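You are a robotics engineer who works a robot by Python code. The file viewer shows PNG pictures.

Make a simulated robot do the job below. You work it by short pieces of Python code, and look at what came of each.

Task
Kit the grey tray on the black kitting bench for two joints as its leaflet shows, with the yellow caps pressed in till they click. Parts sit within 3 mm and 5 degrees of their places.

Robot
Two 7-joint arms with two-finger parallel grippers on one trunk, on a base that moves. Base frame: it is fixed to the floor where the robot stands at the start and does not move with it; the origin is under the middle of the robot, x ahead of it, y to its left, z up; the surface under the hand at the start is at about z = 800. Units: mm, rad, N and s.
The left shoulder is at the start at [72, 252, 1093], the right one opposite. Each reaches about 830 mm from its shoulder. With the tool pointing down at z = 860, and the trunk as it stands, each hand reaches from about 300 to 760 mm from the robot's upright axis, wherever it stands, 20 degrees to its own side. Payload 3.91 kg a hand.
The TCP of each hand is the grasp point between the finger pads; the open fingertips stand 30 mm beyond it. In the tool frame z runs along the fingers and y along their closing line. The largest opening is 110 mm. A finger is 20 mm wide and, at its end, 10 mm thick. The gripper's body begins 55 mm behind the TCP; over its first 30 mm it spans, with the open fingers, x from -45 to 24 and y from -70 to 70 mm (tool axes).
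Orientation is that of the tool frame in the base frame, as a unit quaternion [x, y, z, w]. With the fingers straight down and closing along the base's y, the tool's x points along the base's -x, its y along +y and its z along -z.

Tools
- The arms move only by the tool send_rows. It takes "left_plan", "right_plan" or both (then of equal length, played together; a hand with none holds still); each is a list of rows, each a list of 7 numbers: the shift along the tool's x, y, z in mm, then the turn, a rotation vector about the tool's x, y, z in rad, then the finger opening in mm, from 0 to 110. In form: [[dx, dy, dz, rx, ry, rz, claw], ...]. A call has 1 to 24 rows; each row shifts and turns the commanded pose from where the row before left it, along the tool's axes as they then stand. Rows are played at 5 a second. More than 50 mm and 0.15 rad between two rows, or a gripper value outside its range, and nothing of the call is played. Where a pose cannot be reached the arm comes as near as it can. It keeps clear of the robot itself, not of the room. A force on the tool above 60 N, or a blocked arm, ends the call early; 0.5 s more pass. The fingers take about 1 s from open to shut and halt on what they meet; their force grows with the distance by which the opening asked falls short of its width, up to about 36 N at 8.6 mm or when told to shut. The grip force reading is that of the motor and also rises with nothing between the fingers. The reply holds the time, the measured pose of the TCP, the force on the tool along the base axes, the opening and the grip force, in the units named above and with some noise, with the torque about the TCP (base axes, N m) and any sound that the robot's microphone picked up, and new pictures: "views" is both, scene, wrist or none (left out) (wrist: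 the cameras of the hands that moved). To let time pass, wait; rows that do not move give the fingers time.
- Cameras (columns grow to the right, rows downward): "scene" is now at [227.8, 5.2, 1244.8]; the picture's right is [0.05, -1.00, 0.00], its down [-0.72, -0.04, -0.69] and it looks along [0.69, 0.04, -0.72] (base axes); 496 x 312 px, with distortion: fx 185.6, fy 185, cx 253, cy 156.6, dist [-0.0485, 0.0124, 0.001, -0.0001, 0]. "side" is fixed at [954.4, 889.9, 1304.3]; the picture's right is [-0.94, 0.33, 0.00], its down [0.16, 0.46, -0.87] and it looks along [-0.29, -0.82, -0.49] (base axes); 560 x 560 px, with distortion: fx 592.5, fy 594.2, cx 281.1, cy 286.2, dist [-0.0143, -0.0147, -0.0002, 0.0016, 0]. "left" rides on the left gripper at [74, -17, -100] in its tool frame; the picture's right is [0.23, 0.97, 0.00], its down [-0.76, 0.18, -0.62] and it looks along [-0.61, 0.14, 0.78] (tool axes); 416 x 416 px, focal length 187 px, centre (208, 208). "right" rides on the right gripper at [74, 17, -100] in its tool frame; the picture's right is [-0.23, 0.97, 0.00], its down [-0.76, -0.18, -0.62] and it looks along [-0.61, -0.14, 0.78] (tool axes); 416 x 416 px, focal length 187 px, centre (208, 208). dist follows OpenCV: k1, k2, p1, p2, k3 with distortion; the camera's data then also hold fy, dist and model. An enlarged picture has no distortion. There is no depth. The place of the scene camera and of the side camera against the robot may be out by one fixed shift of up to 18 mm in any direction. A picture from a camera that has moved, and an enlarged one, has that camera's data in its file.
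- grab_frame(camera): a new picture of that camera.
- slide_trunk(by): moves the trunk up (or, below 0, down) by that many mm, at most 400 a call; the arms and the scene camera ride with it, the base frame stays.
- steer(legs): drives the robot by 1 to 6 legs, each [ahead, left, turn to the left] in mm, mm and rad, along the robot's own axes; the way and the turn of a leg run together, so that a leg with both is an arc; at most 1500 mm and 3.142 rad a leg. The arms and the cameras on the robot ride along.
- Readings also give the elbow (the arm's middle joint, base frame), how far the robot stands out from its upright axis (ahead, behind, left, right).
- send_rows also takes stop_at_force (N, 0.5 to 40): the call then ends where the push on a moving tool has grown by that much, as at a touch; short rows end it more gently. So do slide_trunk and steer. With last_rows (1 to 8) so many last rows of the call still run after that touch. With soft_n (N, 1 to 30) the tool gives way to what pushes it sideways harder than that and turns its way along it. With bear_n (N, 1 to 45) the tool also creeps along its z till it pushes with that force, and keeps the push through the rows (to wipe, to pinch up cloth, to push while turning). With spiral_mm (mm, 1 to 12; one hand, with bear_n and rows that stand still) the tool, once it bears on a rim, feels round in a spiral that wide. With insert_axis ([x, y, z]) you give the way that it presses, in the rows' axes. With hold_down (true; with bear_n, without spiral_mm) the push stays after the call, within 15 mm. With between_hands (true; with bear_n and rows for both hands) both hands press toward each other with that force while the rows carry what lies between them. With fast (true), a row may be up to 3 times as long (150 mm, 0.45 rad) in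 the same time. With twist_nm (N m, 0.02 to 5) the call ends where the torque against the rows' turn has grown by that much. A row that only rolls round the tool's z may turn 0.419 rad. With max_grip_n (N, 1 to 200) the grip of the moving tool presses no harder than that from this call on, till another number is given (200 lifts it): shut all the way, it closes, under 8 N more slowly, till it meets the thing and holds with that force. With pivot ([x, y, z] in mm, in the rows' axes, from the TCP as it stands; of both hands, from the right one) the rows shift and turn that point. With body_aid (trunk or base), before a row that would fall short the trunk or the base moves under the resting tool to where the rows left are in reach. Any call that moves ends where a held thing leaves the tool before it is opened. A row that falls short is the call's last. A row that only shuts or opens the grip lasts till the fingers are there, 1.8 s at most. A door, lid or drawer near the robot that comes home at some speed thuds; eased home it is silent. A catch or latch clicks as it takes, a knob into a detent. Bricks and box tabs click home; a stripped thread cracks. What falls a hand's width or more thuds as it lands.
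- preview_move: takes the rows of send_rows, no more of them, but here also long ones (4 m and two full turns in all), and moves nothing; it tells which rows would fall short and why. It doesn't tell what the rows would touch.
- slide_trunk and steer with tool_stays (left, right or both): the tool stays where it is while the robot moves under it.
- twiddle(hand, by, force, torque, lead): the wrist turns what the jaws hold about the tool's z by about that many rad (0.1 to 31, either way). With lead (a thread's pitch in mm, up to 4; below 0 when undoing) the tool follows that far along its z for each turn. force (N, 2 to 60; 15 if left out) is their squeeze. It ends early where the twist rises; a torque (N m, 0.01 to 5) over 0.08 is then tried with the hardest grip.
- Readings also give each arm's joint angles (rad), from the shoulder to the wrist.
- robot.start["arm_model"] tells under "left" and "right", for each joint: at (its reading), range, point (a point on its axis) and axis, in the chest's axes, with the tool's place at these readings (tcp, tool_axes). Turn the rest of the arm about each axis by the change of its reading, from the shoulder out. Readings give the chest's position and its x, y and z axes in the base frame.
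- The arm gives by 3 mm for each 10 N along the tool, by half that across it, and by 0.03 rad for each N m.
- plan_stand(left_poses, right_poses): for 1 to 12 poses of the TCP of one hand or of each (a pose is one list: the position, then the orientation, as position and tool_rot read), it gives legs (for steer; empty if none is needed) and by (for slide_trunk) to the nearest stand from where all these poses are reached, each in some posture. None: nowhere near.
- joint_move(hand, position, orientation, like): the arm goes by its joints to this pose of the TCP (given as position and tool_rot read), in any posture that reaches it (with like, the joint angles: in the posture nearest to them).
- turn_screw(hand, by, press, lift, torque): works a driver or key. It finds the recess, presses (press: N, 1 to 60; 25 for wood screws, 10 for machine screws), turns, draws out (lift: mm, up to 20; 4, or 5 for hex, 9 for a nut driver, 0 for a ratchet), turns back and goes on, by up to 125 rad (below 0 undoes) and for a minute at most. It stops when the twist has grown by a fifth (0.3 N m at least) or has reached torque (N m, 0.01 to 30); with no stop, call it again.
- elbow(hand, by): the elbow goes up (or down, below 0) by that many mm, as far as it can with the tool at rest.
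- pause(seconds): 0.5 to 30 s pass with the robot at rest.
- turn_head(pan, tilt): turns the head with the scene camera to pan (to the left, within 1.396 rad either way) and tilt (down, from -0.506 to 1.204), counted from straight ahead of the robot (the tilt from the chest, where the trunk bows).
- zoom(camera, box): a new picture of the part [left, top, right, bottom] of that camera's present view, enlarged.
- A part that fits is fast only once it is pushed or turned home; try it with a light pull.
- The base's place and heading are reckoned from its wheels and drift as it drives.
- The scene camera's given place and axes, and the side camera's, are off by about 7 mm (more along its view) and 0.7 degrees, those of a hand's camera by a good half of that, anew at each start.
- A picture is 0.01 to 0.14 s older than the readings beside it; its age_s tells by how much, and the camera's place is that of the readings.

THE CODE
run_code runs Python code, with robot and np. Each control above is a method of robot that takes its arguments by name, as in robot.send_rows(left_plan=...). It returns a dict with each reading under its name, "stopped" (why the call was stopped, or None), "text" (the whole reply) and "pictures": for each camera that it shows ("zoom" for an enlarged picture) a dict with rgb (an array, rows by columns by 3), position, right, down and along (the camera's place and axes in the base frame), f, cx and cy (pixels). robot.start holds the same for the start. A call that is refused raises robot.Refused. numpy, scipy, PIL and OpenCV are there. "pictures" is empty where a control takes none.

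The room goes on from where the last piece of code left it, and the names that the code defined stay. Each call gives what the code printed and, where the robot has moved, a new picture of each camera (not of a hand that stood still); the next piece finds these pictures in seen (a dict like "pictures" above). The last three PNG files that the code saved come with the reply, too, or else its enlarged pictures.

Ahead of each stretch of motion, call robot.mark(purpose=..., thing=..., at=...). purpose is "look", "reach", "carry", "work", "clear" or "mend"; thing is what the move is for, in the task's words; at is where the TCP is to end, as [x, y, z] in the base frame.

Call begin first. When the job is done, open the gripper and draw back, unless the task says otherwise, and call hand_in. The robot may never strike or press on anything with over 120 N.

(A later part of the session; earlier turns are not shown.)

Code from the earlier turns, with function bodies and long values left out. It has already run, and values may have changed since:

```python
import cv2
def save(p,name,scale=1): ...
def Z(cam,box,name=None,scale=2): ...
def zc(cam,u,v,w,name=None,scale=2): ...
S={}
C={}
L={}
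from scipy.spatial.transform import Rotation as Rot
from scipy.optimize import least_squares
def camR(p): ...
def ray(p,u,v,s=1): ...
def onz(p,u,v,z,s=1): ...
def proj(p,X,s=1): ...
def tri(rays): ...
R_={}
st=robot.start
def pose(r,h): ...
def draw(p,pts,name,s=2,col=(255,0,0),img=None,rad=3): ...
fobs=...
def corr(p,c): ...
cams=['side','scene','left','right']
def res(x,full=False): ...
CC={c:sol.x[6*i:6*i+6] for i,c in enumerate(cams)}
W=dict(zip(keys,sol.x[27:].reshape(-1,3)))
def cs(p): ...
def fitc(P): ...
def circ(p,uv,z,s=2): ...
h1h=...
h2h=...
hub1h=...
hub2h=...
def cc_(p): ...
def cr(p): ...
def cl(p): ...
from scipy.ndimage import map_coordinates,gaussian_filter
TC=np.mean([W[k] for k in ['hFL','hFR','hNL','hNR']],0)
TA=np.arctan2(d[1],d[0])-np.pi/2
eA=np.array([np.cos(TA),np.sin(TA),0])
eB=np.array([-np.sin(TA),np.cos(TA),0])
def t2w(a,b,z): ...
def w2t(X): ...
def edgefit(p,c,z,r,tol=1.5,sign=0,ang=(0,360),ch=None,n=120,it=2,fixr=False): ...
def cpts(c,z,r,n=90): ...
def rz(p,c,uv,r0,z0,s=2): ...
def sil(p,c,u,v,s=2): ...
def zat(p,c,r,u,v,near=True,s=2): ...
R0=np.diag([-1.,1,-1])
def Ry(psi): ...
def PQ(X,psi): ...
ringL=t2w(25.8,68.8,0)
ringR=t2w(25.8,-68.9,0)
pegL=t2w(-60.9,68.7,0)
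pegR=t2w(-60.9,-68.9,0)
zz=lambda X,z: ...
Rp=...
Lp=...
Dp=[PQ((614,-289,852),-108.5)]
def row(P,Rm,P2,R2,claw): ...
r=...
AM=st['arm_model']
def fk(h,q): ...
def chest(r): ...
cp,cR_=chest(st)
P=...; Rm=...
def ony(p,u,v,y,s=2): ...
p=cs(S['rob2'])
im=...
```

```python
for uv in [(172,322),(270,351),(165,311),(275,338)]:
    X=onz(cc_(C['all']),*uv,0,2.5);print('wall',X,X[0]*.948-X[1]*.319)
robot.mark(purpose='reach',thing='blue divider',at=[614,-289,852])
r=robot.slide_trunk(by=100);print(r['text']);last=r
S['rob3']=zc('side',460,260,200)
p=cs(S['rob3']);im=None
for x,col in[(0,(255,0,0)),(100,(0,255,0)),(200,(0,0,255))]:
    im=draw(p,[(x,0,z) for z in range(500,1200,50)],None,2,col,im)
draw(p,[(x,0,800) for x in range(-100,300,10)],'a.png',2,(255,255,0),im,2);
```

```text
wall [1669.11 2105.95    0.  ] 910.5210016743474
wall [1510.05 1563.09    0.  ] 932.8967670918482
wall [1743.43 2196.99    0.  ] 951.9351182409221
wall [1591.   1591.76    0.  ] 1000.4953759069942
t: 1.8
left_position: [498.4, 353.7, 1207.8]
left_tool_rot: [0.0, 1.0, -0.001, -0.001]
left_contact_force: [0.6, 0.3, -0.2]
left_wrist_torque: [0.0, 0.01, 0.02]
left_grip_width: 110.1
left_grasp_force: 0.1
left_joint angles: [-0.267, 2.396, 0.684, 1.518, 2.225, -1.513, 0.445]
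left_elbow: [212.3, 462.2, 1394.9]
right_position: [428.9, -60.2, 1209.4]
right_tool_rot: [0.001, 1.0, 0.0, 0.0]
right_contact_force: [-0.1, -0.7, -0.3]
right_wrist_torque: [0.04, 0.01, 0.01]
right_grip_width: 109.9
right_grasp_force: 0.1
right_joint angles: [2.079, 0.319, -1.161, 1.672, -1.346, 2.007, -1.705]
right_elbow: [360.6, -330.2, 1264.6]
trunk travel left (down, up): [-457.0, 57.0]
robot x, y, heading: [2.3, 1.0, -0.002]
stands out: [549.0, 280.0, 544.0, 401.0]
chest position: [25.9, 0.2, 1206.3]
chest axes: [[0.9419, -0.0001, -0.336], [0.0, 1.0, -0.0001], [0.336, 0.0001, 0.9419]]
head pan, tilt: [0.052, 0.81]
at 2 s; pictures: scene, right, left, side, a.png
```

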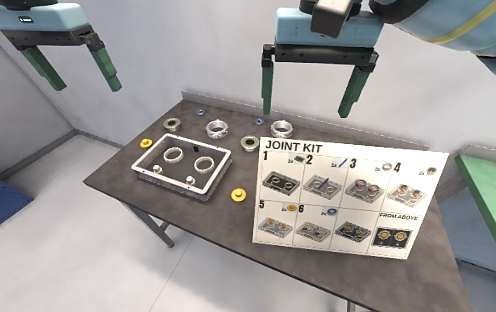

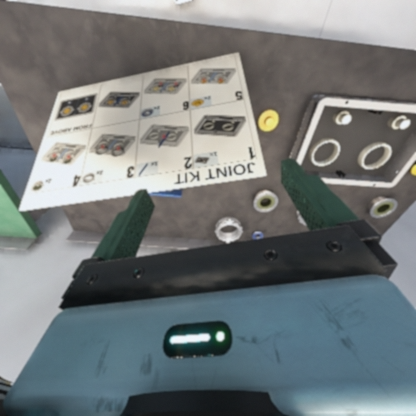

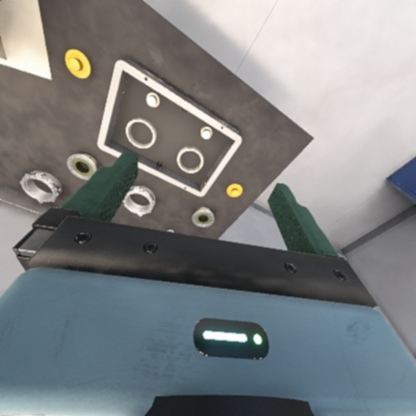

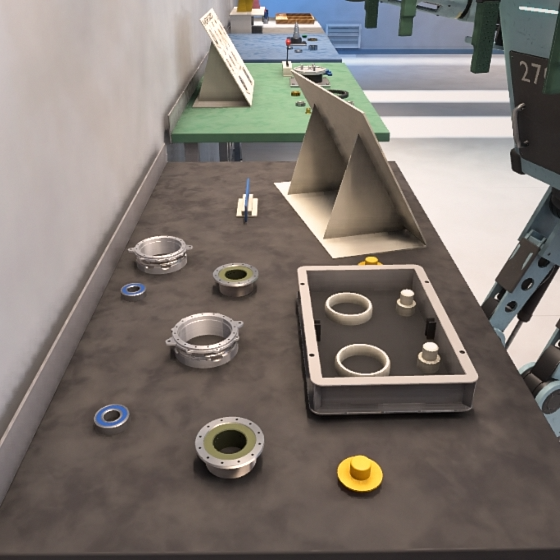

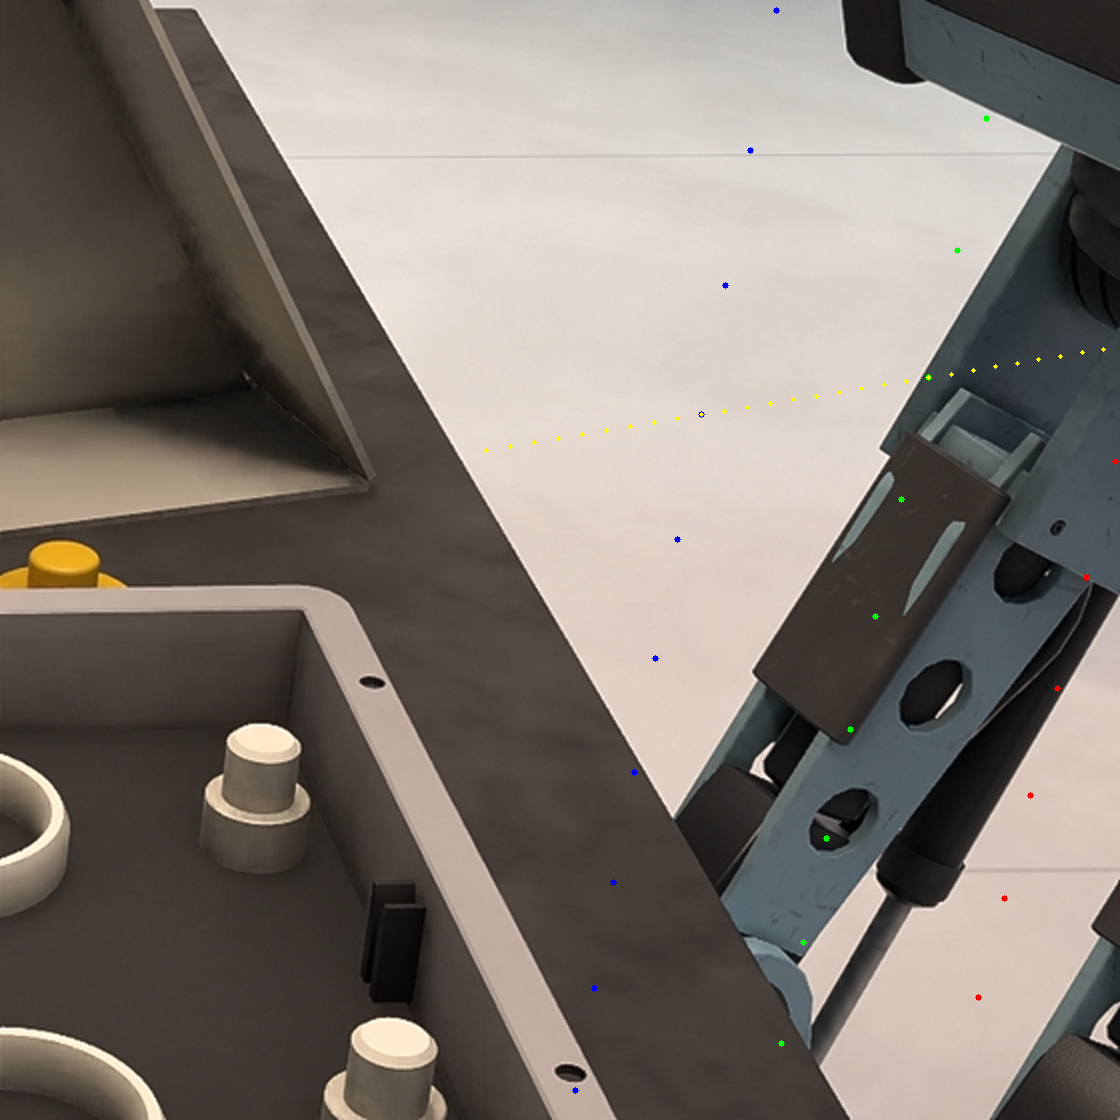

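```python
nB=np.array([np.cos(np.radians(-18.6)),np.sin(np.radians(-18.6)),0]);tB=np.array([-nB[1],nB[0],0])
def Rt(psi,tilt=0): return Ry(psi)@Rot.from_euler('y',-tilt,degrees=True).as_matrix()
print(Rt(0,15)[:,2])
LEAF=np.array([[346,16,803],[497,6,1066],[465,-411,1066],[318,-404,803]],float)
uu,vv=np.meshgrid(np.linspace(0,1,25),np.linspace(0,1,36));LP=(LEAF[0]*(1-uu[...,None])*(1-vv[...,None])+LEAF[1]*uu[...,None]*(1-vv[...,None])+LEAF[2]*uu[...,None]*vv[...,None]+LEAF[3]*(1-uu[...,None])*vv[...,None]).reshape(-1,3)
def segd(A,B,Pp=LP):
    d=B-A;t=np.clip((Pp-A)@d/(d@d),0,1);return np.linalg.norm(Pp-A-t[:,None]*d,axis=1).min()
def elbow_at(Sh,Wr,sw,h):
    d=Wr-Sh;D=np.linalg.norm(d);d/=D;al=(334**2-308.7**2+D*D)/2/D;hh=np.sqrt(max(334**2-al*al,0))
    up=np.array([0,0,1.])-d*d[2];up/=np.linalg.norm(up);out=np.cross(up,d)*(1 if h=='left' else -1)
    return Sh+al*d+hh*(np.sin(np.radians(sw))*up+np.cos(np.radians(sw))*out),D
tasks=[('right','div',(614,-289,852),-108,0),('right','divpl',zz(TC,870),-17,0),('right','h2',(836,-89,845),-34,0),('right','b2',(899,13,833),-10,15),('right','hub2',(734,47,850),0,0),('right','ringR',zz(ringR,865),0,0),('right','pegR',zz(pegR,868),-17,15),
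('left','h1',(822,202,845),0,0),('left','hub1',(844,417,850),0,0),('left','b1',(963,314,833),-10,20),('left','pegL',zz(pegL,868),-17,20),('left','cap2',(494,70,842),-90,0),('left','ringL',zz(ringL,865),0,0)]
for a,b,hd in [(170,214,0),(170,280,-5),(175,300,-10),(175,340,-10),(175,250,-10),(175,340,-5)]:
    B=a*nB+b*tB;Rz=Rot.from_euler('z',hd,degrees=True).as_matrix();print('stand',a,b,hd,B)
    s=''
    for h,nm,X,psi,tl in tasks:
        Sh=B+Rz@np.array([42.4,252 if h=='left' else -252,1200]);Wr=np.array(X,float)-190*Rt(psi,tl)[:,2];o=[]
        for sw in(0,30,60):
            E,D=elbow_at(Sh,Wr,sw,h);o.append(int(min(segd(Sh,E),segd(E,Wr))))
        s+=f' {nm}:{D:.0f}'+(str(o) if h=='right' else '')
    print(s)
print([int(np.linalg.norm(fk('left',[0,0,0,q4,0,0,0])[2][5]-fk('left',[0,0,0,q4,0,0,0])[2][1])) for q4 in (0.035,0.3,0.5,0.8,2.0,2.51)])
R_['div']=zc('right',150,200,100,'a.png',2)
C['gripL']=zc('scene',80,50,160,'b.png',2.5)
C['gripR']=zc('scene',380,62,200,'c.png',2.5)
```

```text
[ 0.26  0.   -0.97]
stand 170 214 0 [229.38 148.6    0.  ]
 div:420[14, 75, 112] divpl:524[79, 144, 192] h2:588[70, 117, 147] b2:620[66, 96, 117] hub2:512[72, 138, 179] ringR:477[79, 145, 178] pegR:431[75, 146, 199] h1:608 hub1:594 b1:659 pegL:275 cap2:432 ringL:404
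stand 170 280 -5 [250.43 211.15   0.  ]
 div:451[11, 65, 104] divpl:482[80, 151, 202] h2:591[66, 115, 146] b2:612[64, 100, 124] hub2:498[67, 141, 183] ringR:441[77, 150, 187] pegR:385[74, 155, 210] h1:592 hub1:555 b1:628 pegL:251 cap2:460 ringL:379
stand 175 300 -10 [261.55 228.51   0.  ]
 div:468[10, 62, 100] divpl:479[77, 153, 207] h2:603[64, 109, 138] b2:621[61, 92, 114] hub2:506[63, 140, 184] ringR:440[74, 145, 186] pegR:378[71, 153, 211] h1:569 hub1:525 b1:601 pegL:233 cap2:457 ringL:355
stand 175 340 -10 [274.31 266.42   0.  ]
 div:481[11, 59, 97] divpl:446[79, 156, 211] h2:596[63, 112, 143] b2:607[61, 101, 128] hub2:490[61, 143, 187] ringR:411[74, 150, 194] pegR:344[72, 160, 218] h1:578 hub1:518 b1:599 pegL:241 cap2:487 ringL:361
stand 175 250 -10 [245.6  181.12   0.  ]
 div:456[12, 67, 103] divpl:521[74, 146, 200] h2:615[64, 102, 127] b2:641[57, 65, 71] hub2:530[64, 135, 178] ringR:479[73, 135, 174] pegR:422[63, 141, 200] h1:563 hub1:537 b1:606 pegL:231 cap2:423 ringL:355
stand 175 340 -5 [274.31 266.42   0.  ]
 div:466[11, 61, 100] divpl:430[84, 156, 205] h2:575[66, 121, 154] b2:586[66, 112, 141] hub2:469[65, 145, 185] ringR:393[79, 156, 200] pegR:331[77, 158, 214] h1:598 hub1:539 b1:621 pegL:258 cap2:499 ringL:381
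[640, 641, 634, 612, 396, 256]
Traceback (most recent call last):
  File "code18", line 26, in <module>
    C['gripL']=zc('scene',80,50,160,'b.png',2.5)
               ~~^^^^^^^^^^^^^^^^^^^^^^^^^^^^^^^
  File "code2", line 8, in zc
    return Z(cam,[u-w/2,v-h/2,u+w/2,v+h/2],name,scale)
  File "code2", line 2, in Z
    r=robot.zoom(camera=cam,box=box); p=r['pictures']['zoom']
Refused: -0.32258064516128826 is not a number from 0 to 312
at 2 s; pictures: a.png
```

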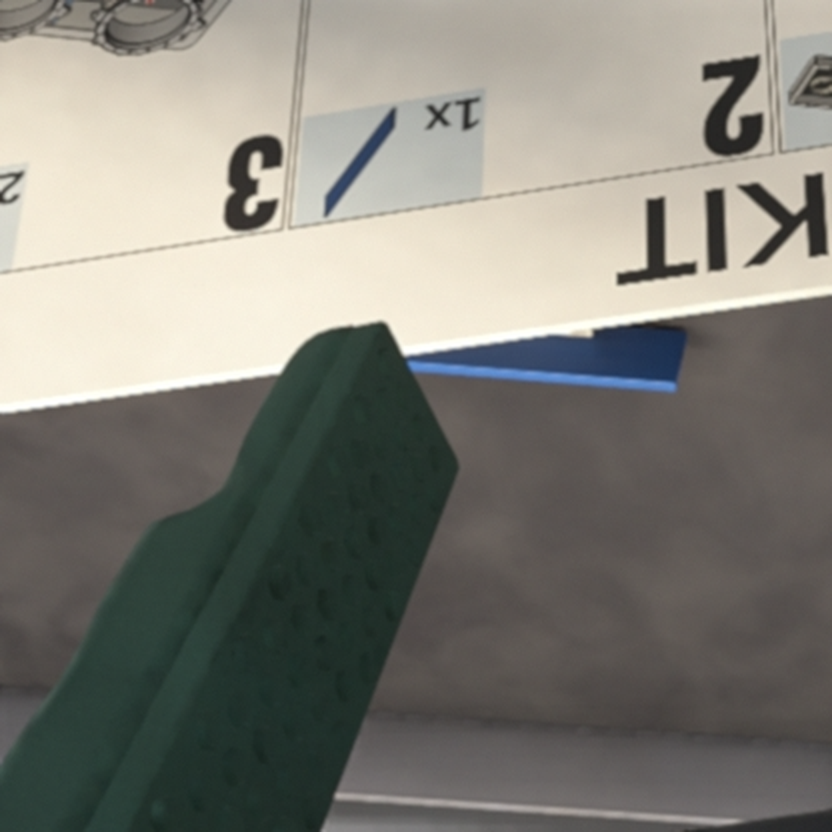

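```python
SZ={'scene':(312,496),'side':(560,560),'left':(416,416),'right':(416,416)}
def zc(cam,u,v,w,name=None,scale=2):
    H,W_=SZ[cam];w=min(w,W_);h=w*H/W_
    u=min(max(u,w/2),W_-w/2);v=min(max(v,h/2),H-h/2)
    return Z(cam,[max(0.,float(u-w/2)),max(0.,float(v-h/2)),min(float(W_),float(u+w/2)),min(float(H),float(v+h/2))],name,scale)
for i in range(3):
    p=zc('right',200,200,100);print(p['position'],p['along']*100)
print(robot.grab_frame(camera='right')['text'])
STAND={0:np.zeros(3)};stand=0;PIV=np.array([600.,200,0])
def o2w(X,Rm=None,so=None):
    so=STAND[stand] if so is None else so;Rz=Rot.from_rotvec([0,0,so[2]]).as_matrix()
    Y=(np.asarray(X,float)-PIV)@Rz.T+PIV+np.array([so[0],so[1],0]);return Y if Rm is None else (Y,Rz@Rm)
def w2o(X,Rm=None,so=None):
    so=STAND[stand] if so is None else so;Rz=Rot.from_rotvec([0,0,so[2]]).as_matrix()
    Y=(np.asarray(X,float)-PIV-np.array([so[0],so[1],0]))@Rz+PIV;return Y if Rm is None else (Y,Rz.T@Rm)
def cw(cam,p,c=None,so=None):
    q=corr(p,CC[cam] if c is None else c)
    if cam!='side':
        q['position'],R2=o2w(q['position'],camR(q),so);q['right'],q['down'],q['along']=R2.T
    return q
def distort(p,uv):
    if 'dist' not in p: return uv
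    x=(uv-[p['cx'],p['cy']])/[p['f'],p['fy']];r2=(x**2).sum(-1,keepdims=True);k=p['dist']
    return x*(1+k[0]*r2+k[1]*r2*r2)*[p['f'],p['fy']]+[p['cx'],p['cy']]
def look(cam,X,size,name=None,scale=2):
    f=robot.grab_frame(camera=cam)['pictures'][cam];q=cw(cam,f);X=np.array(X,float)
    dep=(X-q['position'])@q['along'];uv=distort(f,proj(q,X));H,W_=SZ[cam]
    if dep<20 or not(-20<uv[0]<W_+20 and -20<uv[1]<H+20):return None
    return zc(cam,uv[0],uv[1],max(W_/6,size*f['f']/dep*W_/H),name,scale)
LM={};GR={}
for k in ['hFL','hFR','hNL','hNR']:LM[k]=W[k].copy();GR[k]=('tray',3.2)
for nm,uvs,z,hr in [('h1',h1h,833.8,1.3),('h2',h2h,833.8,1.3),('hub1',hub1h,829.3,1.5),('hub2',hub2h,829.3,1.5)]:
    for i,uv in enumerate(uvs):LM[f'{nm}_{i}']=onz(cs(S[nm]),*uv,z,2);GR[f'{nm}_{i}']=(nm,hr)
def rect(q,X,half,res=0.15):
    n=int(half/res);g=np.arange(-n,n+1)*res;xx,yy=np.meshgrid(g,g);Pp=np.stack([X[0]+xx,X[1]+yy,np.full(xx.shape,X[2])],-1);uv=(proj(q,Pp)-0.5).astype(np.float32)
    return cv2.remap(np.asarray(q['rgb'],np.float32).mean(2),uv[...,0],uv[...,1],cv2.INTER_LINEAR,borderValue=0),g
def findholes(q,ks,search=3.0,thr=0.8):
    out={};res_=0.15
    for k in ks:
        hr=GR[k][1];ro=hr+0.9 if hr<2 else hr+1.5;X=LM[k];im,g=rect(q,X,ro+search)
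        n=int(ro/res_);t=np.arange(-n,n+1)*res_;rr=np.hypot(*np.meshgrid(t,t));T=gaussian_filter((rr>hr).astype(np.float32),1.5)
        m=cv2.matchTemplate(im,T,cv2.TM_CCOEFF_NORMED,mask=(rr<=ro).astype(np.float32));m[~np.isfinite(m)]=0;m[m>1.001]=0;i,j=np.unravel_index(m.argmax(),m.shape)
        pa=im[i:i+2*n+1,j:j+2*n+1];con=pa[(rr>hr+.3)&(rr<ro)].mean()-pa[rr<hr*.7].mean()
        if m[i,j]>thr and con>35 and 0<i<m.shape[0]-1 and 0<j<m.shape[1]-1:
            dj=.5*(m[i,j-1]-m[i,j+1])/(m[i,j-1]-2*m[i,j]+m[i,j+1]);di=.5*(m[i-1,j]-m[i+1,j])/(m[i-1,j]-2*m[i,j]+m[i+1,j])
            out[k]=np.array([g[j+n]+dj*res_,g[i+n]+di*res_,0])
    return out
OBS=[];shot=0
def observe(cam,groups,search=3.0,vb=True):
    global shot
    shot+=1
    for gname in groups:
        sets=[[k] for k in LM if GR[k][0]=='tray'] if gname=='tray' else [[k for k in LM if GR[k][0]==gname]]
        for ks in sets:
            p=look(cam,np.mean([LM[k] for k in ks],0),30 if gname=='tray' else 115)
            if p is None:continue
            q=cw(cam,p);f=findholes(q,ks,search)
            if len(ks)>1:
                if len(f)<3:continue
                md=np.median(list(f.values()),0);f={k:v for k,v in f.items() if np.linalg.norm(v-md)<1.2}
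            pp={k:v for k,v in p.items() if k!='rgb'}
            for k,d in f.items():OBS.append((cam,pp,stand,shot,k,proj(q,LM[k]+d)))
            if f and vb:print(cam,ks[0],len(f),np.mean(list(f.values()),0)[:2],np.std(list(f.values()),0)[:2])
ALL=['tray','h1','h2','hub1','hub2']
for c in cams:observe(c,ALL,4)
```

```text
[ 355.8  -44.7 1311.6] [ 60.45 -14.11 -78.39]
[ 355.8  -44.7 1311.6] [ 60.45 -14.11 -78.39]
[ 355.8  -44.7 1311.6] [ 60.45 -14.11 -78.39]
taken
side hFL 1 [-0.18  0.02] [0. 0.]
side hFR 1 [-0.24 -0.1 ] [0. 0.]
side hNL 1 [-0.09 -0.12] [0. 0.]
side hNR 1 [-0.3   0.05] [0. 0.]
side h1_0 16 [-0.06  0.15] [0.05 0.08]
side h2_0 16 [-0.1   0.28] [0.08 0.13]
side hub1_0 12 [-0.06  0.15] [0.03 0.05]
side hub2_0 12 [-0.07  0.27] [0.08 0.09]
scene hFL 1 [-1.15 -0.71] [0. 0.]
scene hFR 1 [-0.57 -0.12] [0. 0.]
scene hNL 1 [-0.18 -0.63] [0. 0.]
scene hNR 1 [ 0.01 -0.  ] [0. 0.]
scene h1_0 16 [-1.62 -0.78] [0.14 0.13]
scene h2_0 16 [-1.31  0.49] [0.19 0.19]
scene hub1_0 12 [-1.35 -0.71] [0.09 0.13]
scene hub2_0 12 [-0.33  0.96] [0.09 0.11]
left hNL 1 [ 3.19 -1.56] [0. 0.]
left hNR 1 [ 2.51 -2.84] [0. 0.]
right hFL 1 [1.58 2.24] [0. 0.]
right hNR 1 [0.53 1.31] [0. 0.]
right h2_0 16 [0.87 1.11] [0.15 0.14]
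right hub1_0 8 [3.03 3.57] [0.23 0.12]
right hub2_0 12 [1.52 2.12] [0.14 0.1 ]
at 2 s; pictures: 123_zoom.png, 125_zoom.png, 127_zoom.png
```

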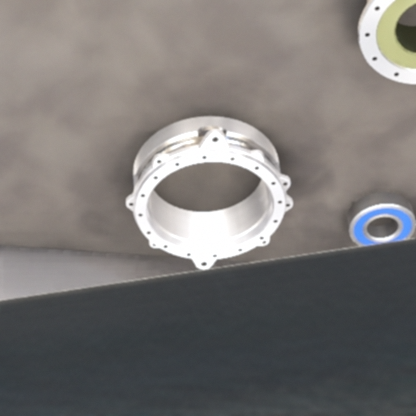

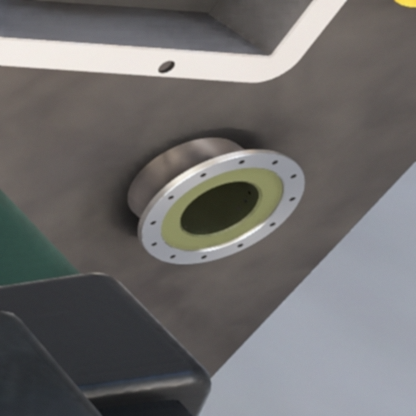

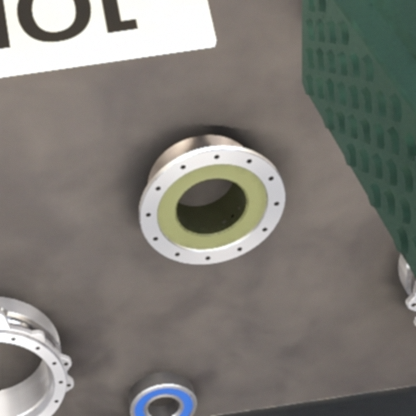

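```python
OBS=[o for o in OBS if o[0]!='left']
observe('left',ALL,7)
def addpics(cam,pics,search=3.5):
    global shot
    shot+=1
    for p in pics:
        q=cw(cam,p);f=findholes(q,list(LM),search);pp={k:v for k,v in p.items() if k!='rgb'}
        for k,d in f.items():OBS.append((cam,pp,stand,shot,k,proj(q,LM[k]+d)))
        print(cam,len(f))
addpics('scene',[C['tray'],C['parts']]);addpics('left',[L['tray']]);shL=shot;addpics('right',[R_['tray']]);shR=shot
# fingertip observations: (cam,pic,stand,uv,hand pose,hand shot,sy,sx,half opening)
FO=[(c,{k:v for k,v in p.items() if k!='rgb'},0,np.array([u,v])/s,pose(st,h),shL if h=='left' else shR,sy,sx,55.) for c,p,u,v,s,h,sy,sx in fobs]
SHOTP={shL:pose(st,'left')[0],shR:pose(st,'right')[0]}
def bundle(vb=True):
    global FW
    ks=list(LM);grs=sorted({GR[k][0] for k in ks});sts=sorted(s for s in STAND if s>0);shots=sorted({(o[3],o[0]) for o in OBS if o[0]!='side'}|{(f[5],'x') for f in FO if f[5] not in {o[3] for o in OBS}})
    # landmarks are tied to their side-camera rays, at one height per part
    sideo={o[4]:o for o in OBS if o[0]=='side'};ks=[k for k in ks if k in sideo];ki={k:i for i,k in enumerate(ks)}
    sp=sideo[ks[0]][1];dn=np.array([[(sideo[k][5][0]-sideo[k][1]['cx'])/sideo[k][1]['f'],(sideo[k][5][1]-sideo[k][1]['cy'])/sideo[k][1]['f'],1] for k in ks]);gi=np.array([grs.index(GR[k][0]) for k in ks])
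    G={}
    for o in OBS:
        if o[0]!='side' and o[4] in ki:G.setdefault(o[3],[]).append(o)
    GG=[]
    for sh,os_ in G.items():
        cnt={g:sum(GR[o[4]][0]==g for o in os_) for g in grs}
        GG.append((os_[0][0],os_[0][1],os_[0][2],sh,np.array([ki[o[4]] for o in os_]),np.array([(o[5]-[o[1]['cx'],o[1]['cy']])/o[1]['f'] for o in os_]),np.array([1 if GR[o[4]][0]=='tray' else 0.5 for o in os_])))
    si={s:i for i,(s,_) in enumerate(shots)};n1=24;n2=n1+len(grs);n3=n2+3*len(sts);n4=n3+6*len(shots)
    def lm(x):
        q=corr(sp,x[:6]);D=dn@camR(q).T;return q['position']+D*((x[n1:n2][gi]-q['position'][2])/D[:,2])[:,None]
    def f(x,full=False):
        cc={c:x[6*i:6*i+6] for i,c in enumerate(cams)};so={0:np.zeros(3),**{s:x[n2+3*i:n2+3*i+3] for i,s in enumerate(sts)}};nz=x[n3:n4].reshape(-1,6);X=lm(x);out=[]
        for cam,p,s,sh,idx,uv,w in GG:
            q=cw(cam,p,cc[cam],so[s]);e=nz[si[sh]];dR=Rot.from_rotvec(e[3:]).as_matrix();piv=q['position']+(125*q['along'] if cam!='scene' else 0)
            Y=(X[idx]-(piv+dR@(q['position']-piv)+e[:3]))@(dR@camR(q));r_=(Y[:,:2]/Y[:,2:]-uv)/0.0005*w[:,None];out.append(r_.ravel())
            if full:print(cam,sh,len(idx),np.sqrt((r_**2).mean()).round(2),e[:3],e[3:]*1000)
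        for cam,p,s,uv,(P,Rm),sh,sy,sx,ho in FO:
            e=nz[si[sh]] if cam in('side','scene') else np.zeros(6);Pw,Rw=o2w(P,Rm,so[s]);T=Pw+e[:3]+Rot.from_rotvec(e[3:]).as_matrix()@Rw@np.array([sx*x[n4],sy*ho,x[n4+1]])
            q=cw(cam,p,cc[cam],so[s]);dep=(T-q['position'])@q['along'];r_=(proj(q,T)-uv)/p['f']*dep/(0.2 if cam in('left','right') else 0.5 if cam=='side' else 0.8);out.append(r_)
        for c in cams:
            s_,sr=(15,0.012) if c in('side','scene') else (4,0.007);out+=[cc[c][:3]/s_,cc[c][3:]/sr]
        for (sh,c),e in zip(shots,nz):out+=[e[:3]/0.5,e[3:]/(0.001 if c=='scene' else 0.002)]
        out.append([(x[n4]-9.5)/.5,(x[n4+1]-30)/.3]);return np.concatenate(out)
    x0=np.concatenate([CC[c] for c in cams]+[[np.mean([LM[k][2] for k in ks if GR[k][0]==g]) for g in grs]]+[STAND[s] for s in sts]+[np.zeros(6*len(shots)),[9.5,30]])
    so=least_squares(f,x0,loss='soft_l1',f_scale=2,x_scale='jac',max_nfev=25);x=so.x
    if vb:f(x,True)
    for i,c in enumerate(cams):CC[c]=x[6*i:6*i+6].copy();print(c,CC[c][:3],np.degrees(CC[c][3:]))
    for i,s in enumerate(sts):STAND[s]=x[n2+3*i:n2+3*i+3].copy();print('stand',s,STAND[s][:2],np.degrees(STAND[s][2]))
    for k,X in zip(ks,lm(x)):LM[k]=X
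    FW=x[n4];print('finger',x[n4:])
    for g in grs:print(g,cen(g))
    settray()
def cen(g):
    P=np.array([LM[k] for k in LM if GR[k][0]==g]);return P.mean(0) if g=='tray' else np.array([*fitc(P)[0],P[0,2]])
def settray(H=None):
    global TC,TA,eA,eB
    H=LM if H is None else H
    TC=np.mean([H[k] for k in ['hFL','hFR','hNL','hNR']],0)*[1,1,0];d=(H['hFL']-H['hFR']+H['hNL']-H['hNR']);d2=(H['hFL']+H['hFR']-H['hNL']-H['hNR']);TA=(np.arctan2(d[1],d[0])-np.pi/2+np.arctan2(d2[1],d2[0]))/2
    eA=np.array([np.cos(TA),np.sin(TA),0]);eB=np.array([-np.sin(TA),np.cos(TA),0]);print('tray',TC,np.degrees(TA))
import time;t0=time.time();bundle();print(time.time()-t0)
```

```text
left hFL 1 [ 5.11 -2.33] [0. 0.]
left hNL 1 [ 3.19 -1.56] [0. 0.]
left hNR 1 [ 2.51 -2.84] [0. 0.]
left h1_0 10 [ 6.44 -4.11] [0.38 0.41]
left h2_0 3 [-5.05  3.56] [0.5  0.61]
left hub1_0 6 [ 6.61 -1.28] [0.14 0.22]
left hub2_0 9 [ 5.93 -4.96] [0.36 0.28]
scene 10
scene 40
left 5
right 2
scene 2 60 0.1 [-0.34 -0.12  0.15] [ 0.15 -0.43 -0.03]
right 4 38 0.14 [0.25 0.28 0.15] [-1.48  0.5  -0.67]
left 5 31 4.17 [-0.78  0.78 -1.78] [0.9  1.81 0.56]
scene 6 50 0.2 [ 0.19  0.01 -0.02] [-0.03  0.42 -0.25]
left 7 5 0.55 [ 0.46 -1.13  0.75] [-0.39 -1.44 -0.71]
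right 8 2 0.24 [-0.04 -0.14  0.15] [ 1.59 -0.05 -0.14]
side [0.45 5.06 6.98] [-0.13  0.29  0.14]
scene [-4.91 12.28  7.22] [-0.72  0.4  -0.06]
left [-0.57  2.92 -2.66] [ 0.01 -0.33  0.09]
right [-1.24 -4.36 -6.46] [ 0.59 -0.72  0.05]
finger [ 9.41 30.02]
h1 [821.02 200.18 834.98]
h2 [835.05 -89.66 834.96]
hub1 [844.29 415.03 831.01]
hub2 [733.26  46.79 830.95]
tray [598.9  279.31 859.85]
tray [598.9  279.31   0.  ] -17.694781354610193
2.1080479621887207
at 2 s; pictures: 139_zoom.png, 141_zoom.png, 143_zoom.png
```

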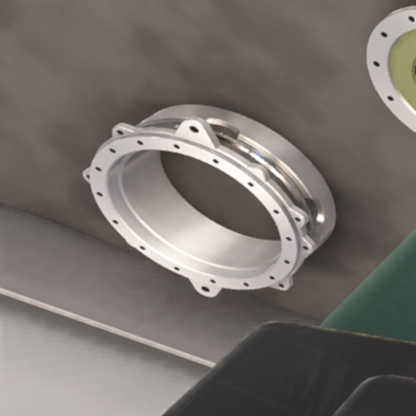

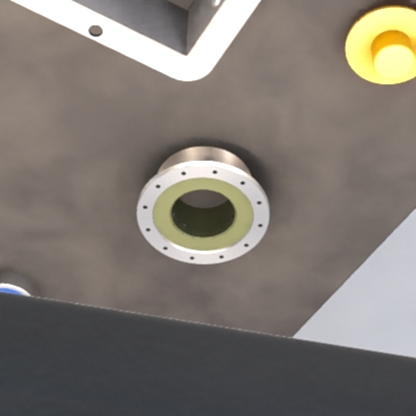

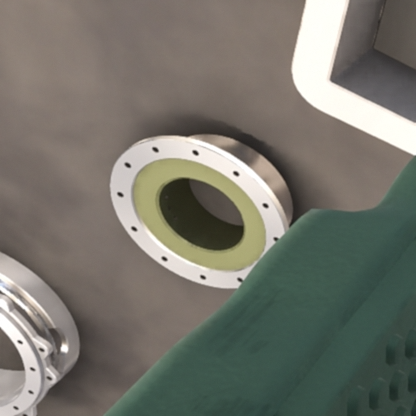

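```python
OBS=[o for o in OBS if not(o[0]=='left' and o[3]==5 and o[4].startswith('h2'))]
bundle()
robot.mark(purpose='reach',thing='blue divider',at=[614,-289,852])
r=robot.steer(legs=[[243,242,-0.122]]);print(r['text']);last=r
```

```text
scene 2 60 0.11 [-0.45 -0.1   0.25] [ 0.23 -0.46  0.07]
right 4 38 0.13 [0.22 0.36 0.16] [-1.47  0.47 -0.54]
left 5 28 0.25 [-0.4   0.28 -1.22] [2.25 2.74 0.8 ]
scene 6 50 0.21 [ 0.2   0.08 -0.05] [ 0.09  0.43 -0.09]
left 7 5 0.51 [ 0.24 -0.65  0.64] [-1.32 -2.2  -0.63]
right 8 2 0.23 [-0.08 -0.07  0.1 ] [ 1.63  0.02 -0.04]
side [1.17 6.02 5.86] [-0.11  0.25  0.11]
scene [-4.78 12.41  7.16] [-0.71  0.35 -0.09]
left [-0.88  3.1  -2.95] [ 0.04 -0.2   0.13]
right [-1.36 -4.31 -6.45] [ 0.6  -0.67  0.02]
finger [ 9.41 30.02]
h1 [821.17 201.07 834.63]
h2 [835.42 -89.07 834.66]
hub1 [844.31 416.2  830.71]
hub2 [733.45  47.47 830.66]
tray [598.81 280.04 859.53]
tray [598.81 280.04   0.  ] -17.647565204397786
t: 4.8
left_position: [794.2, 521.2, 1208.2]
left_tool_rot: [0.061, 0.998, 0.0, 0.0]
left_contact_force: [0.1, 0.4, -0.2]
left_wrist_torque: [-0.01, 0.02, 0.0]
left_grip_width: 110.1
left_grasp_force: 0.2
left_joint angles: [-0.265, 2.395, 0.686, 1.518, 2.224, -1.513, 0.445]
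left_elbow: [519.0, 666.3, 1396.1]
right_position: [674.3, 118.4, 1212.0]
right_tool_rot: [0.062, 0.998, 0.0, -0.001]
right_contact_force: [-0.4, -0.5, -0.1]
right_wrist_torque: [-0.02, -0.01, -0.01]
right_grip_width: 109.9
right_grasp_force: 0.0
right_joint angles: [2.08, 0.319, -1.159, 1.674, -1.346, 2.009, -1.703]
right_elbow: [574.6, -138.4, 1266.1]
trunk travel left (down, up): [-456.0, 58.0]
robot x, y, heading: [256.4, 227.8, -0.119]
stands out: [548.0, 280.0, 544.0, 401.0]
chest position: [280.5, 229.2, 1206.0]
chest axes: [[0.935, -0.1151, -0.3355], [0.1221, 0.9925, -0.0003], [0.333, -0.0407, 0.9421]]
head pan, tilt: [0.052, 0.81]
at 5 s; pictures: scene, right, left, side
```

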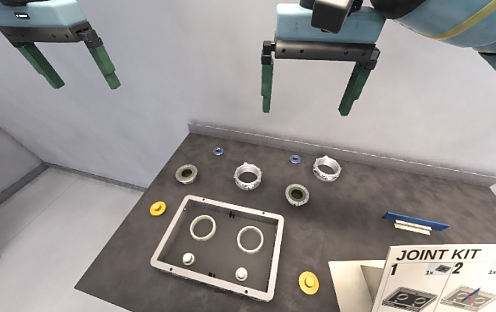

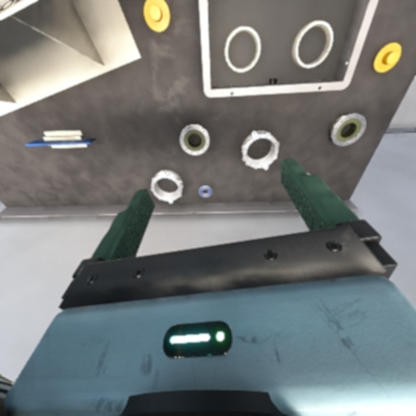

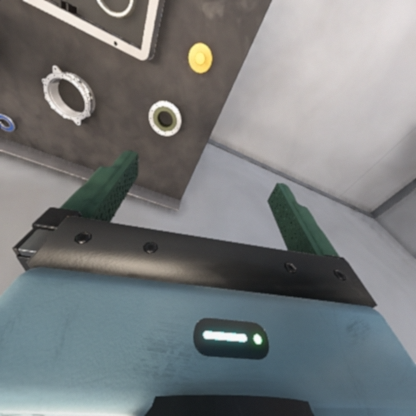

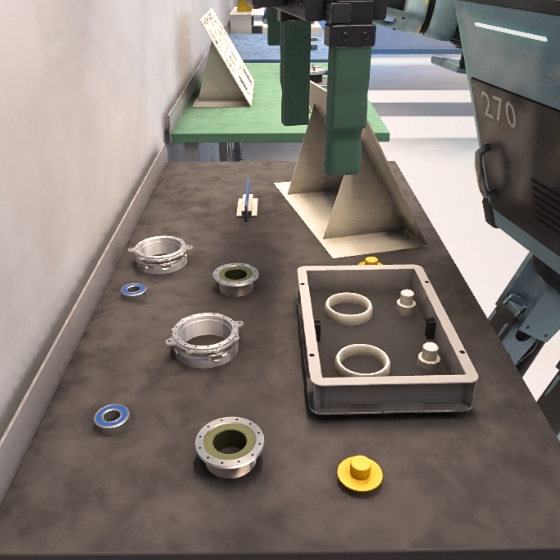

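```python
print(seen['side']['position'],seen['side']['along']*100)
stand=1;STAND[1]=np.zeros(3)
n0=len(OBS)
for c in ['scene','right','left']:observe(c,['tray'],12)
bundle(False)
OBS=OBS[:n0];shs={}
for c in ['scene','right','left']:observe(c,ALL,3.5);shs[c]=shot
bundle()
R_['div']=look('right',(614,-289,825),220,'a.png',2.5)
C['div']=look('scene',(614,-289,825),150,'b.png',2.5)
S['fing2']=zc('side',322,135,110,'c.png',2)
```

```text
[ 954.4  889.9 1304.3] [-28.79 -82.23 -49.09]
scene hFL 1 [0.67 5.58] [0. 0.]
scene hFR 1 [0.75 5.44] [0. 0.]
scene hNL 1 [0.32 5.57] [0. 0.]
scene hNR 1 [0.46 5.32] [0. 0.]
right hFL 1 [-1.37  2.49] [0. 0.]
right hFR 1 [-0.54  4.27] [0. 0.]
left hFL 1 [-1.65  5.15] [0. 0.]
side [1.06 5.72 6.02] [-0.13  0.26  0.11]
scene [-4.95 12.72  7.07] [-0.73  0.38 -0.08]
left [-0.93  2.9  -2.84] [-0.03 -0.2   0.13]
right [-1.72 -4.1  -6.9 ] [ 0.64 -0.62  0.07]
stand 1 [ 0.33 -5.52] -0.0372539034538076
finger [ 9.42 30.02]
h1 [821.02 200.88 834.48]
h2 [835.19 -89.3  834.4 ]
hub1 [844.21 415.98 830.58]
hub2 [733.26  47.32 830.46]
tray [598.68 279.96 859.41]
tray [598.68 279.96   0.  ] -17.65875256473559
scene hFL 1 [0.64 0.11] [0. 0.]
scene hFR 1 [ 0.81 -0.06] [0. 0.]
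scene hNL 1 [0.6  0.24] [0. 0.]
scene hNR 1 [0.58 0.02] [0. 0.]
scene h1_0 16 [ 0.68 -0.06] [0.09 0.05]
scene h2_0 16 [ 1.23 -0.3 ] [0.07 0.08]
scene hub1_0 12 [0.56 0.09] [0.07 0.03]
scene hub2_0 12 [ 0.99 -0.05] [0.05 0.04]
right hFL 1 [-0.9  -2.27] [0. 0.]
right hFR 1 [-0.32 -0.88] [0. 0.]
right h1_0 16 [-1.78 -1.04] [0.29 0.23]
right h2_0 16 [-1.8   1.58] [0.31 0.29]
right hub1_0 12 [-2.02 -2.78] [0.21 0.16]
right hub2_0 9 [-0.95  0.31] [0.18 0.21]
left hFL 1 [-0.7 -0.2] [0. 0.]
left h1_0 16 [-1.    0.11] [0.09 0.06]
left hub1_0 10 [-1.14 -0.39] [0.09 0.07]
scene 2 60 0.1 [-0.44 -0.05  0.34] [ 0.   -0.53 -0.02]
right 4 38 0.11 [ 0.53  0.35 -0.46] [-1.47  1.47 -0.82]
left 5 28 0.25 [-0.5   0.15 -1.74] [1.91 4.04 0.44]
scene 6 50 0.22 [0.15 0.09 0.06] [-0.07  0.41 -0.21]
left 7 5 0.48 [ 0.07 -0.92  0.27] [-1.44 -0.91 -0.87]
right 8 2 0.06 [-0.11 -0.16 -0.21] [ 0.73  0.03 -0.09]
scene 12 60 0.14 [-0.07 -0.37 -0.34] [ 0.08  0.27 -0.18]
right 13 55 0.11 [-0.16  0.23  3.25] [ 1.15 -1.22 -0.  ]
left 14 27 0.09 [0.24 0.12 0.3 ] [-0.05 -1.89  0.53]
side [1.8  6.03 6.69] [-0.11  0.22  0.11]
scene [-4.41 12.66  7.28] [-0.74  0.35 -0.1 ]
left [-0.81  2.93 -2.92] [-0.01 -0.23  0.09]
right [-1.57 -4.11 -7.28] [ 0.58 -0.69 -0.02]
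stand 1 [-0.25 -5.12] -0.06102529027681503
finger [ 9.42 30.02]
h1 [820.73 200.56 834.29]
h2 [835.09 -89.49 834.38]
hub1 [843.78 415.61 830.28]
hub2 [733.11  47.05 830.36]
tray [598.45 279.59 859.21]
tray [598.45 279.59   0.  ] -17.642485632581355
at 5 s; pictures: a.png, b.png, c.png
```

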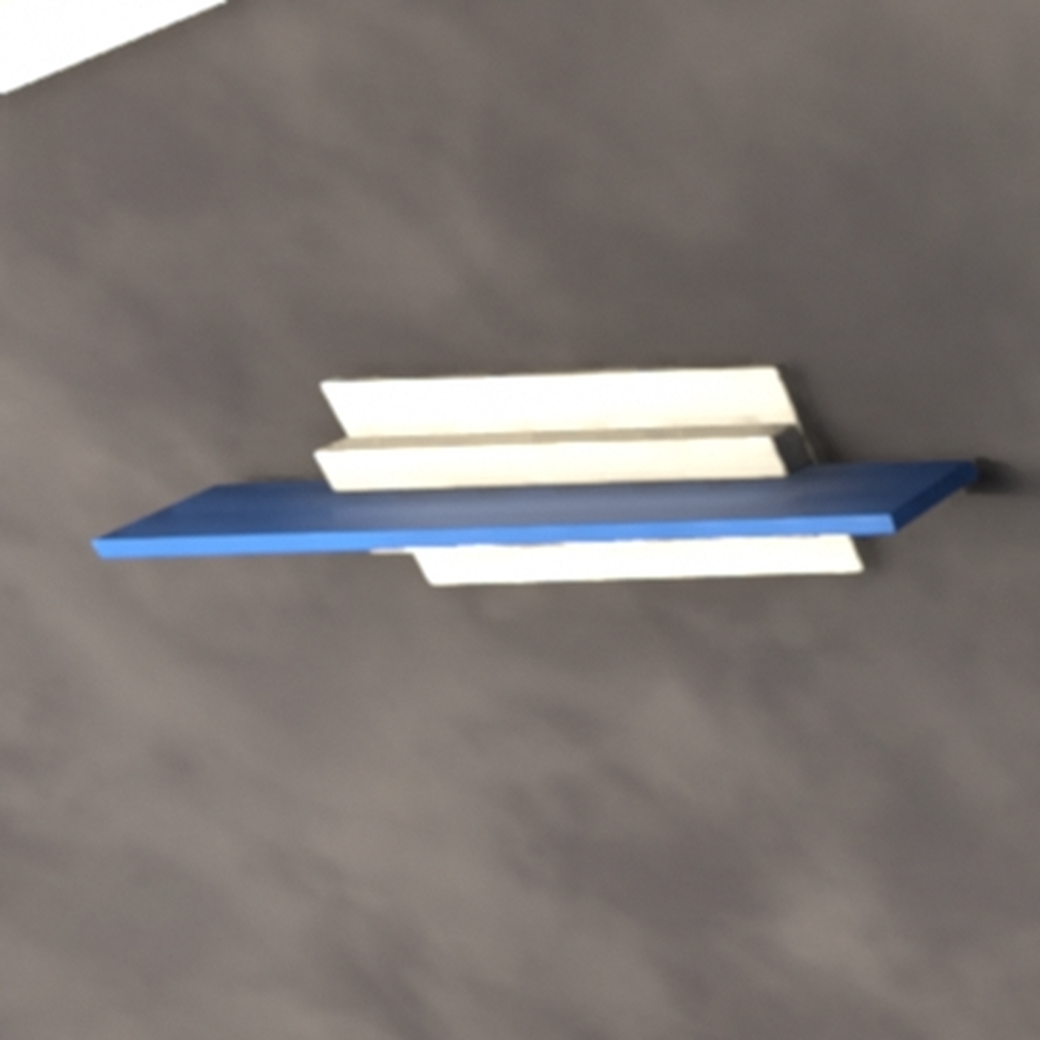

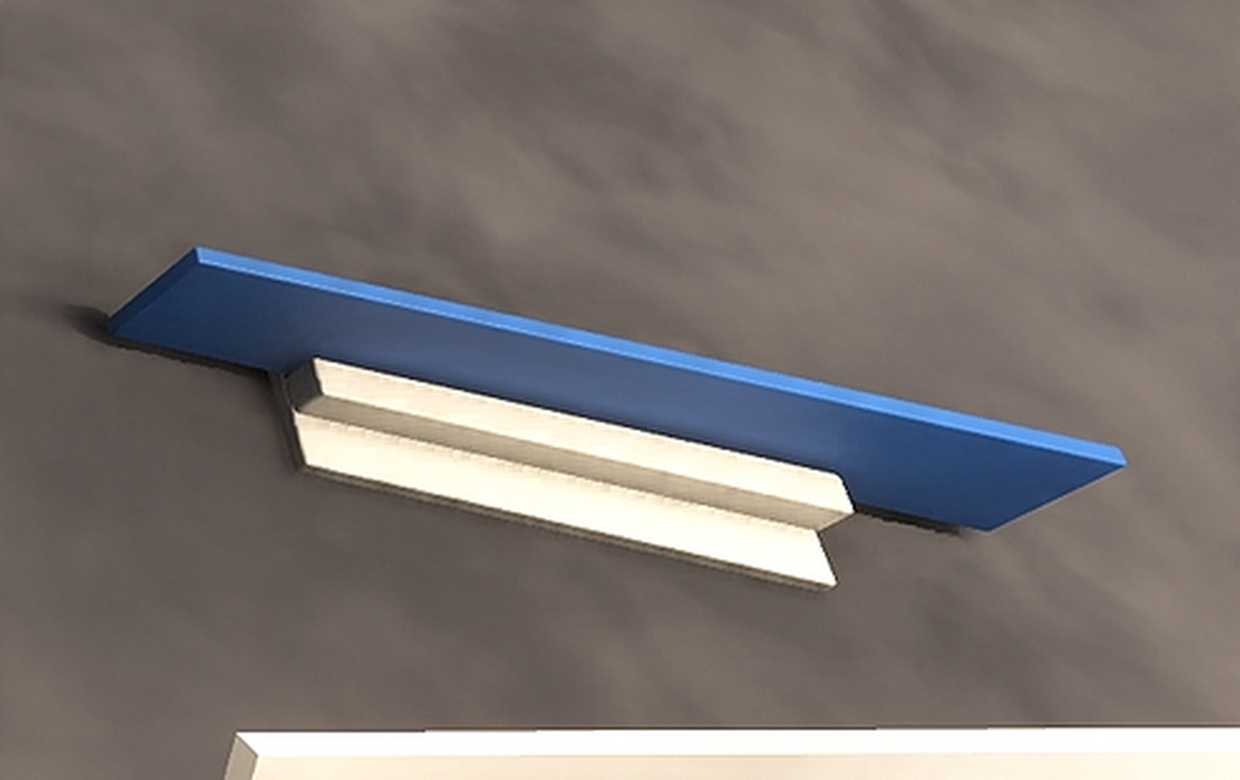

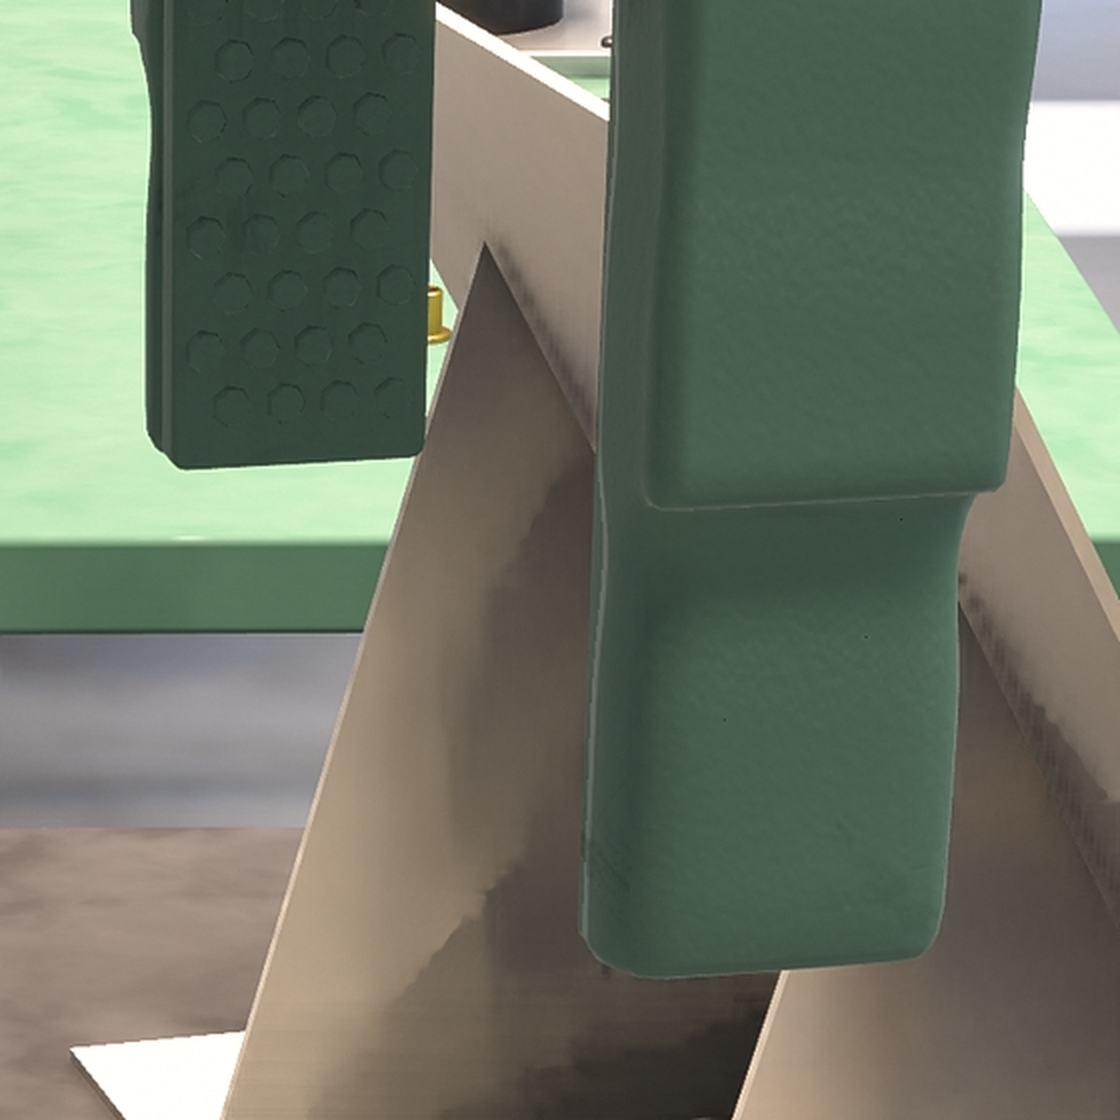

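```python
def fkw(r,h):
    cp,cR=chest(r);P,Rm,pts,ax=fk(h,r[h+'_joint angles']);return cp+cR@P,cR@Rm,cp+pts@cR.T
for r_ in (st,last):
    for h in('left','right'):
        P,Rm,_=fkw(r_,h);P2,R2=pose(r_,h);print(h,P2-P,Rot.from_matrix(R2@Rm.T).as_rotvec()*1000)
        p=r_['pictures'][h] if h in r_['pictures'] else seen[h];print('   cam in tool',R2.T@(p['position']-P2),R2.T@p['along']*100)
for k,(u,v),sx in [(0,(176,470),-1),(1,(423,456),1)]:
    FO.append(('side',{k:v for k,v in S['fing2'].items() if k!='rgb'},1,np.array([u,v])/2,pose(last,'left'),shs['left'],-1,sx,55.))
import inspect
q=cw('side',S['fing2']);P,Rm=o2w(*pose(last,'left'));print(proj(q,[P+Rm@[-9.5,-55,30],P+Rm@[9.5,-55,30]],2))
for nm,a,b,c in [('near',(543,596),(892,524),(199,255)),('far',(575,267),(96,549),(1120,455))]:
    print(nm,tri([ray(cw('side',S['div']),*a,2),ray(cw('right',R_['div']),*b,2.5),ray(cw('scene',C['div']),*c,2.5)]),tri([ray(cw('side',S['div']),*a,2),ray(cw('scene',C['div']),*c,2.5)]))
```

```text
left [0.23 0.11 0.4 ] [-1.82  1.14 -1.69]
   cam in tool [ 74.8  -16.5  -98.87] [-60.73  14.5   78.11]
right [-1.04  2.08  1.41] [ 0.41 -1.89  1.09]
   cam in tool [  71.53   15.86 -100.74] [-60.64 -13.95  78.28]
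left [ 1.04 -0.95  0.06] [ 1.25  1.19 -1.12]
   cam in tool [ 74.87 -17.15 -98.9 ] [-60.74  14.16  78.17]
right [ 1.98 -0.89  0.58] [ 1.12  2.54 -1.59]
   cam in tool [ 73.08  17.1  -99.16] [-60.85 -14.18  78.08]
[[181.74 478.51]
 [425.63 464.55]]
near (array([ 641.05, -203.45,  842.45]), [0.3, 0.7, 0.6]) (array([ 641.27, -204.09,  842.33]), [0.2, 0.2])
far (array([ 587.57, -361.47,  843.05]), [0.4, 0.8, 0.5]) (array([ 587.79, -362.29,  842.93]), [0.1, 0.1])
at 5 s; pictures: none, as the robot has not moved
```

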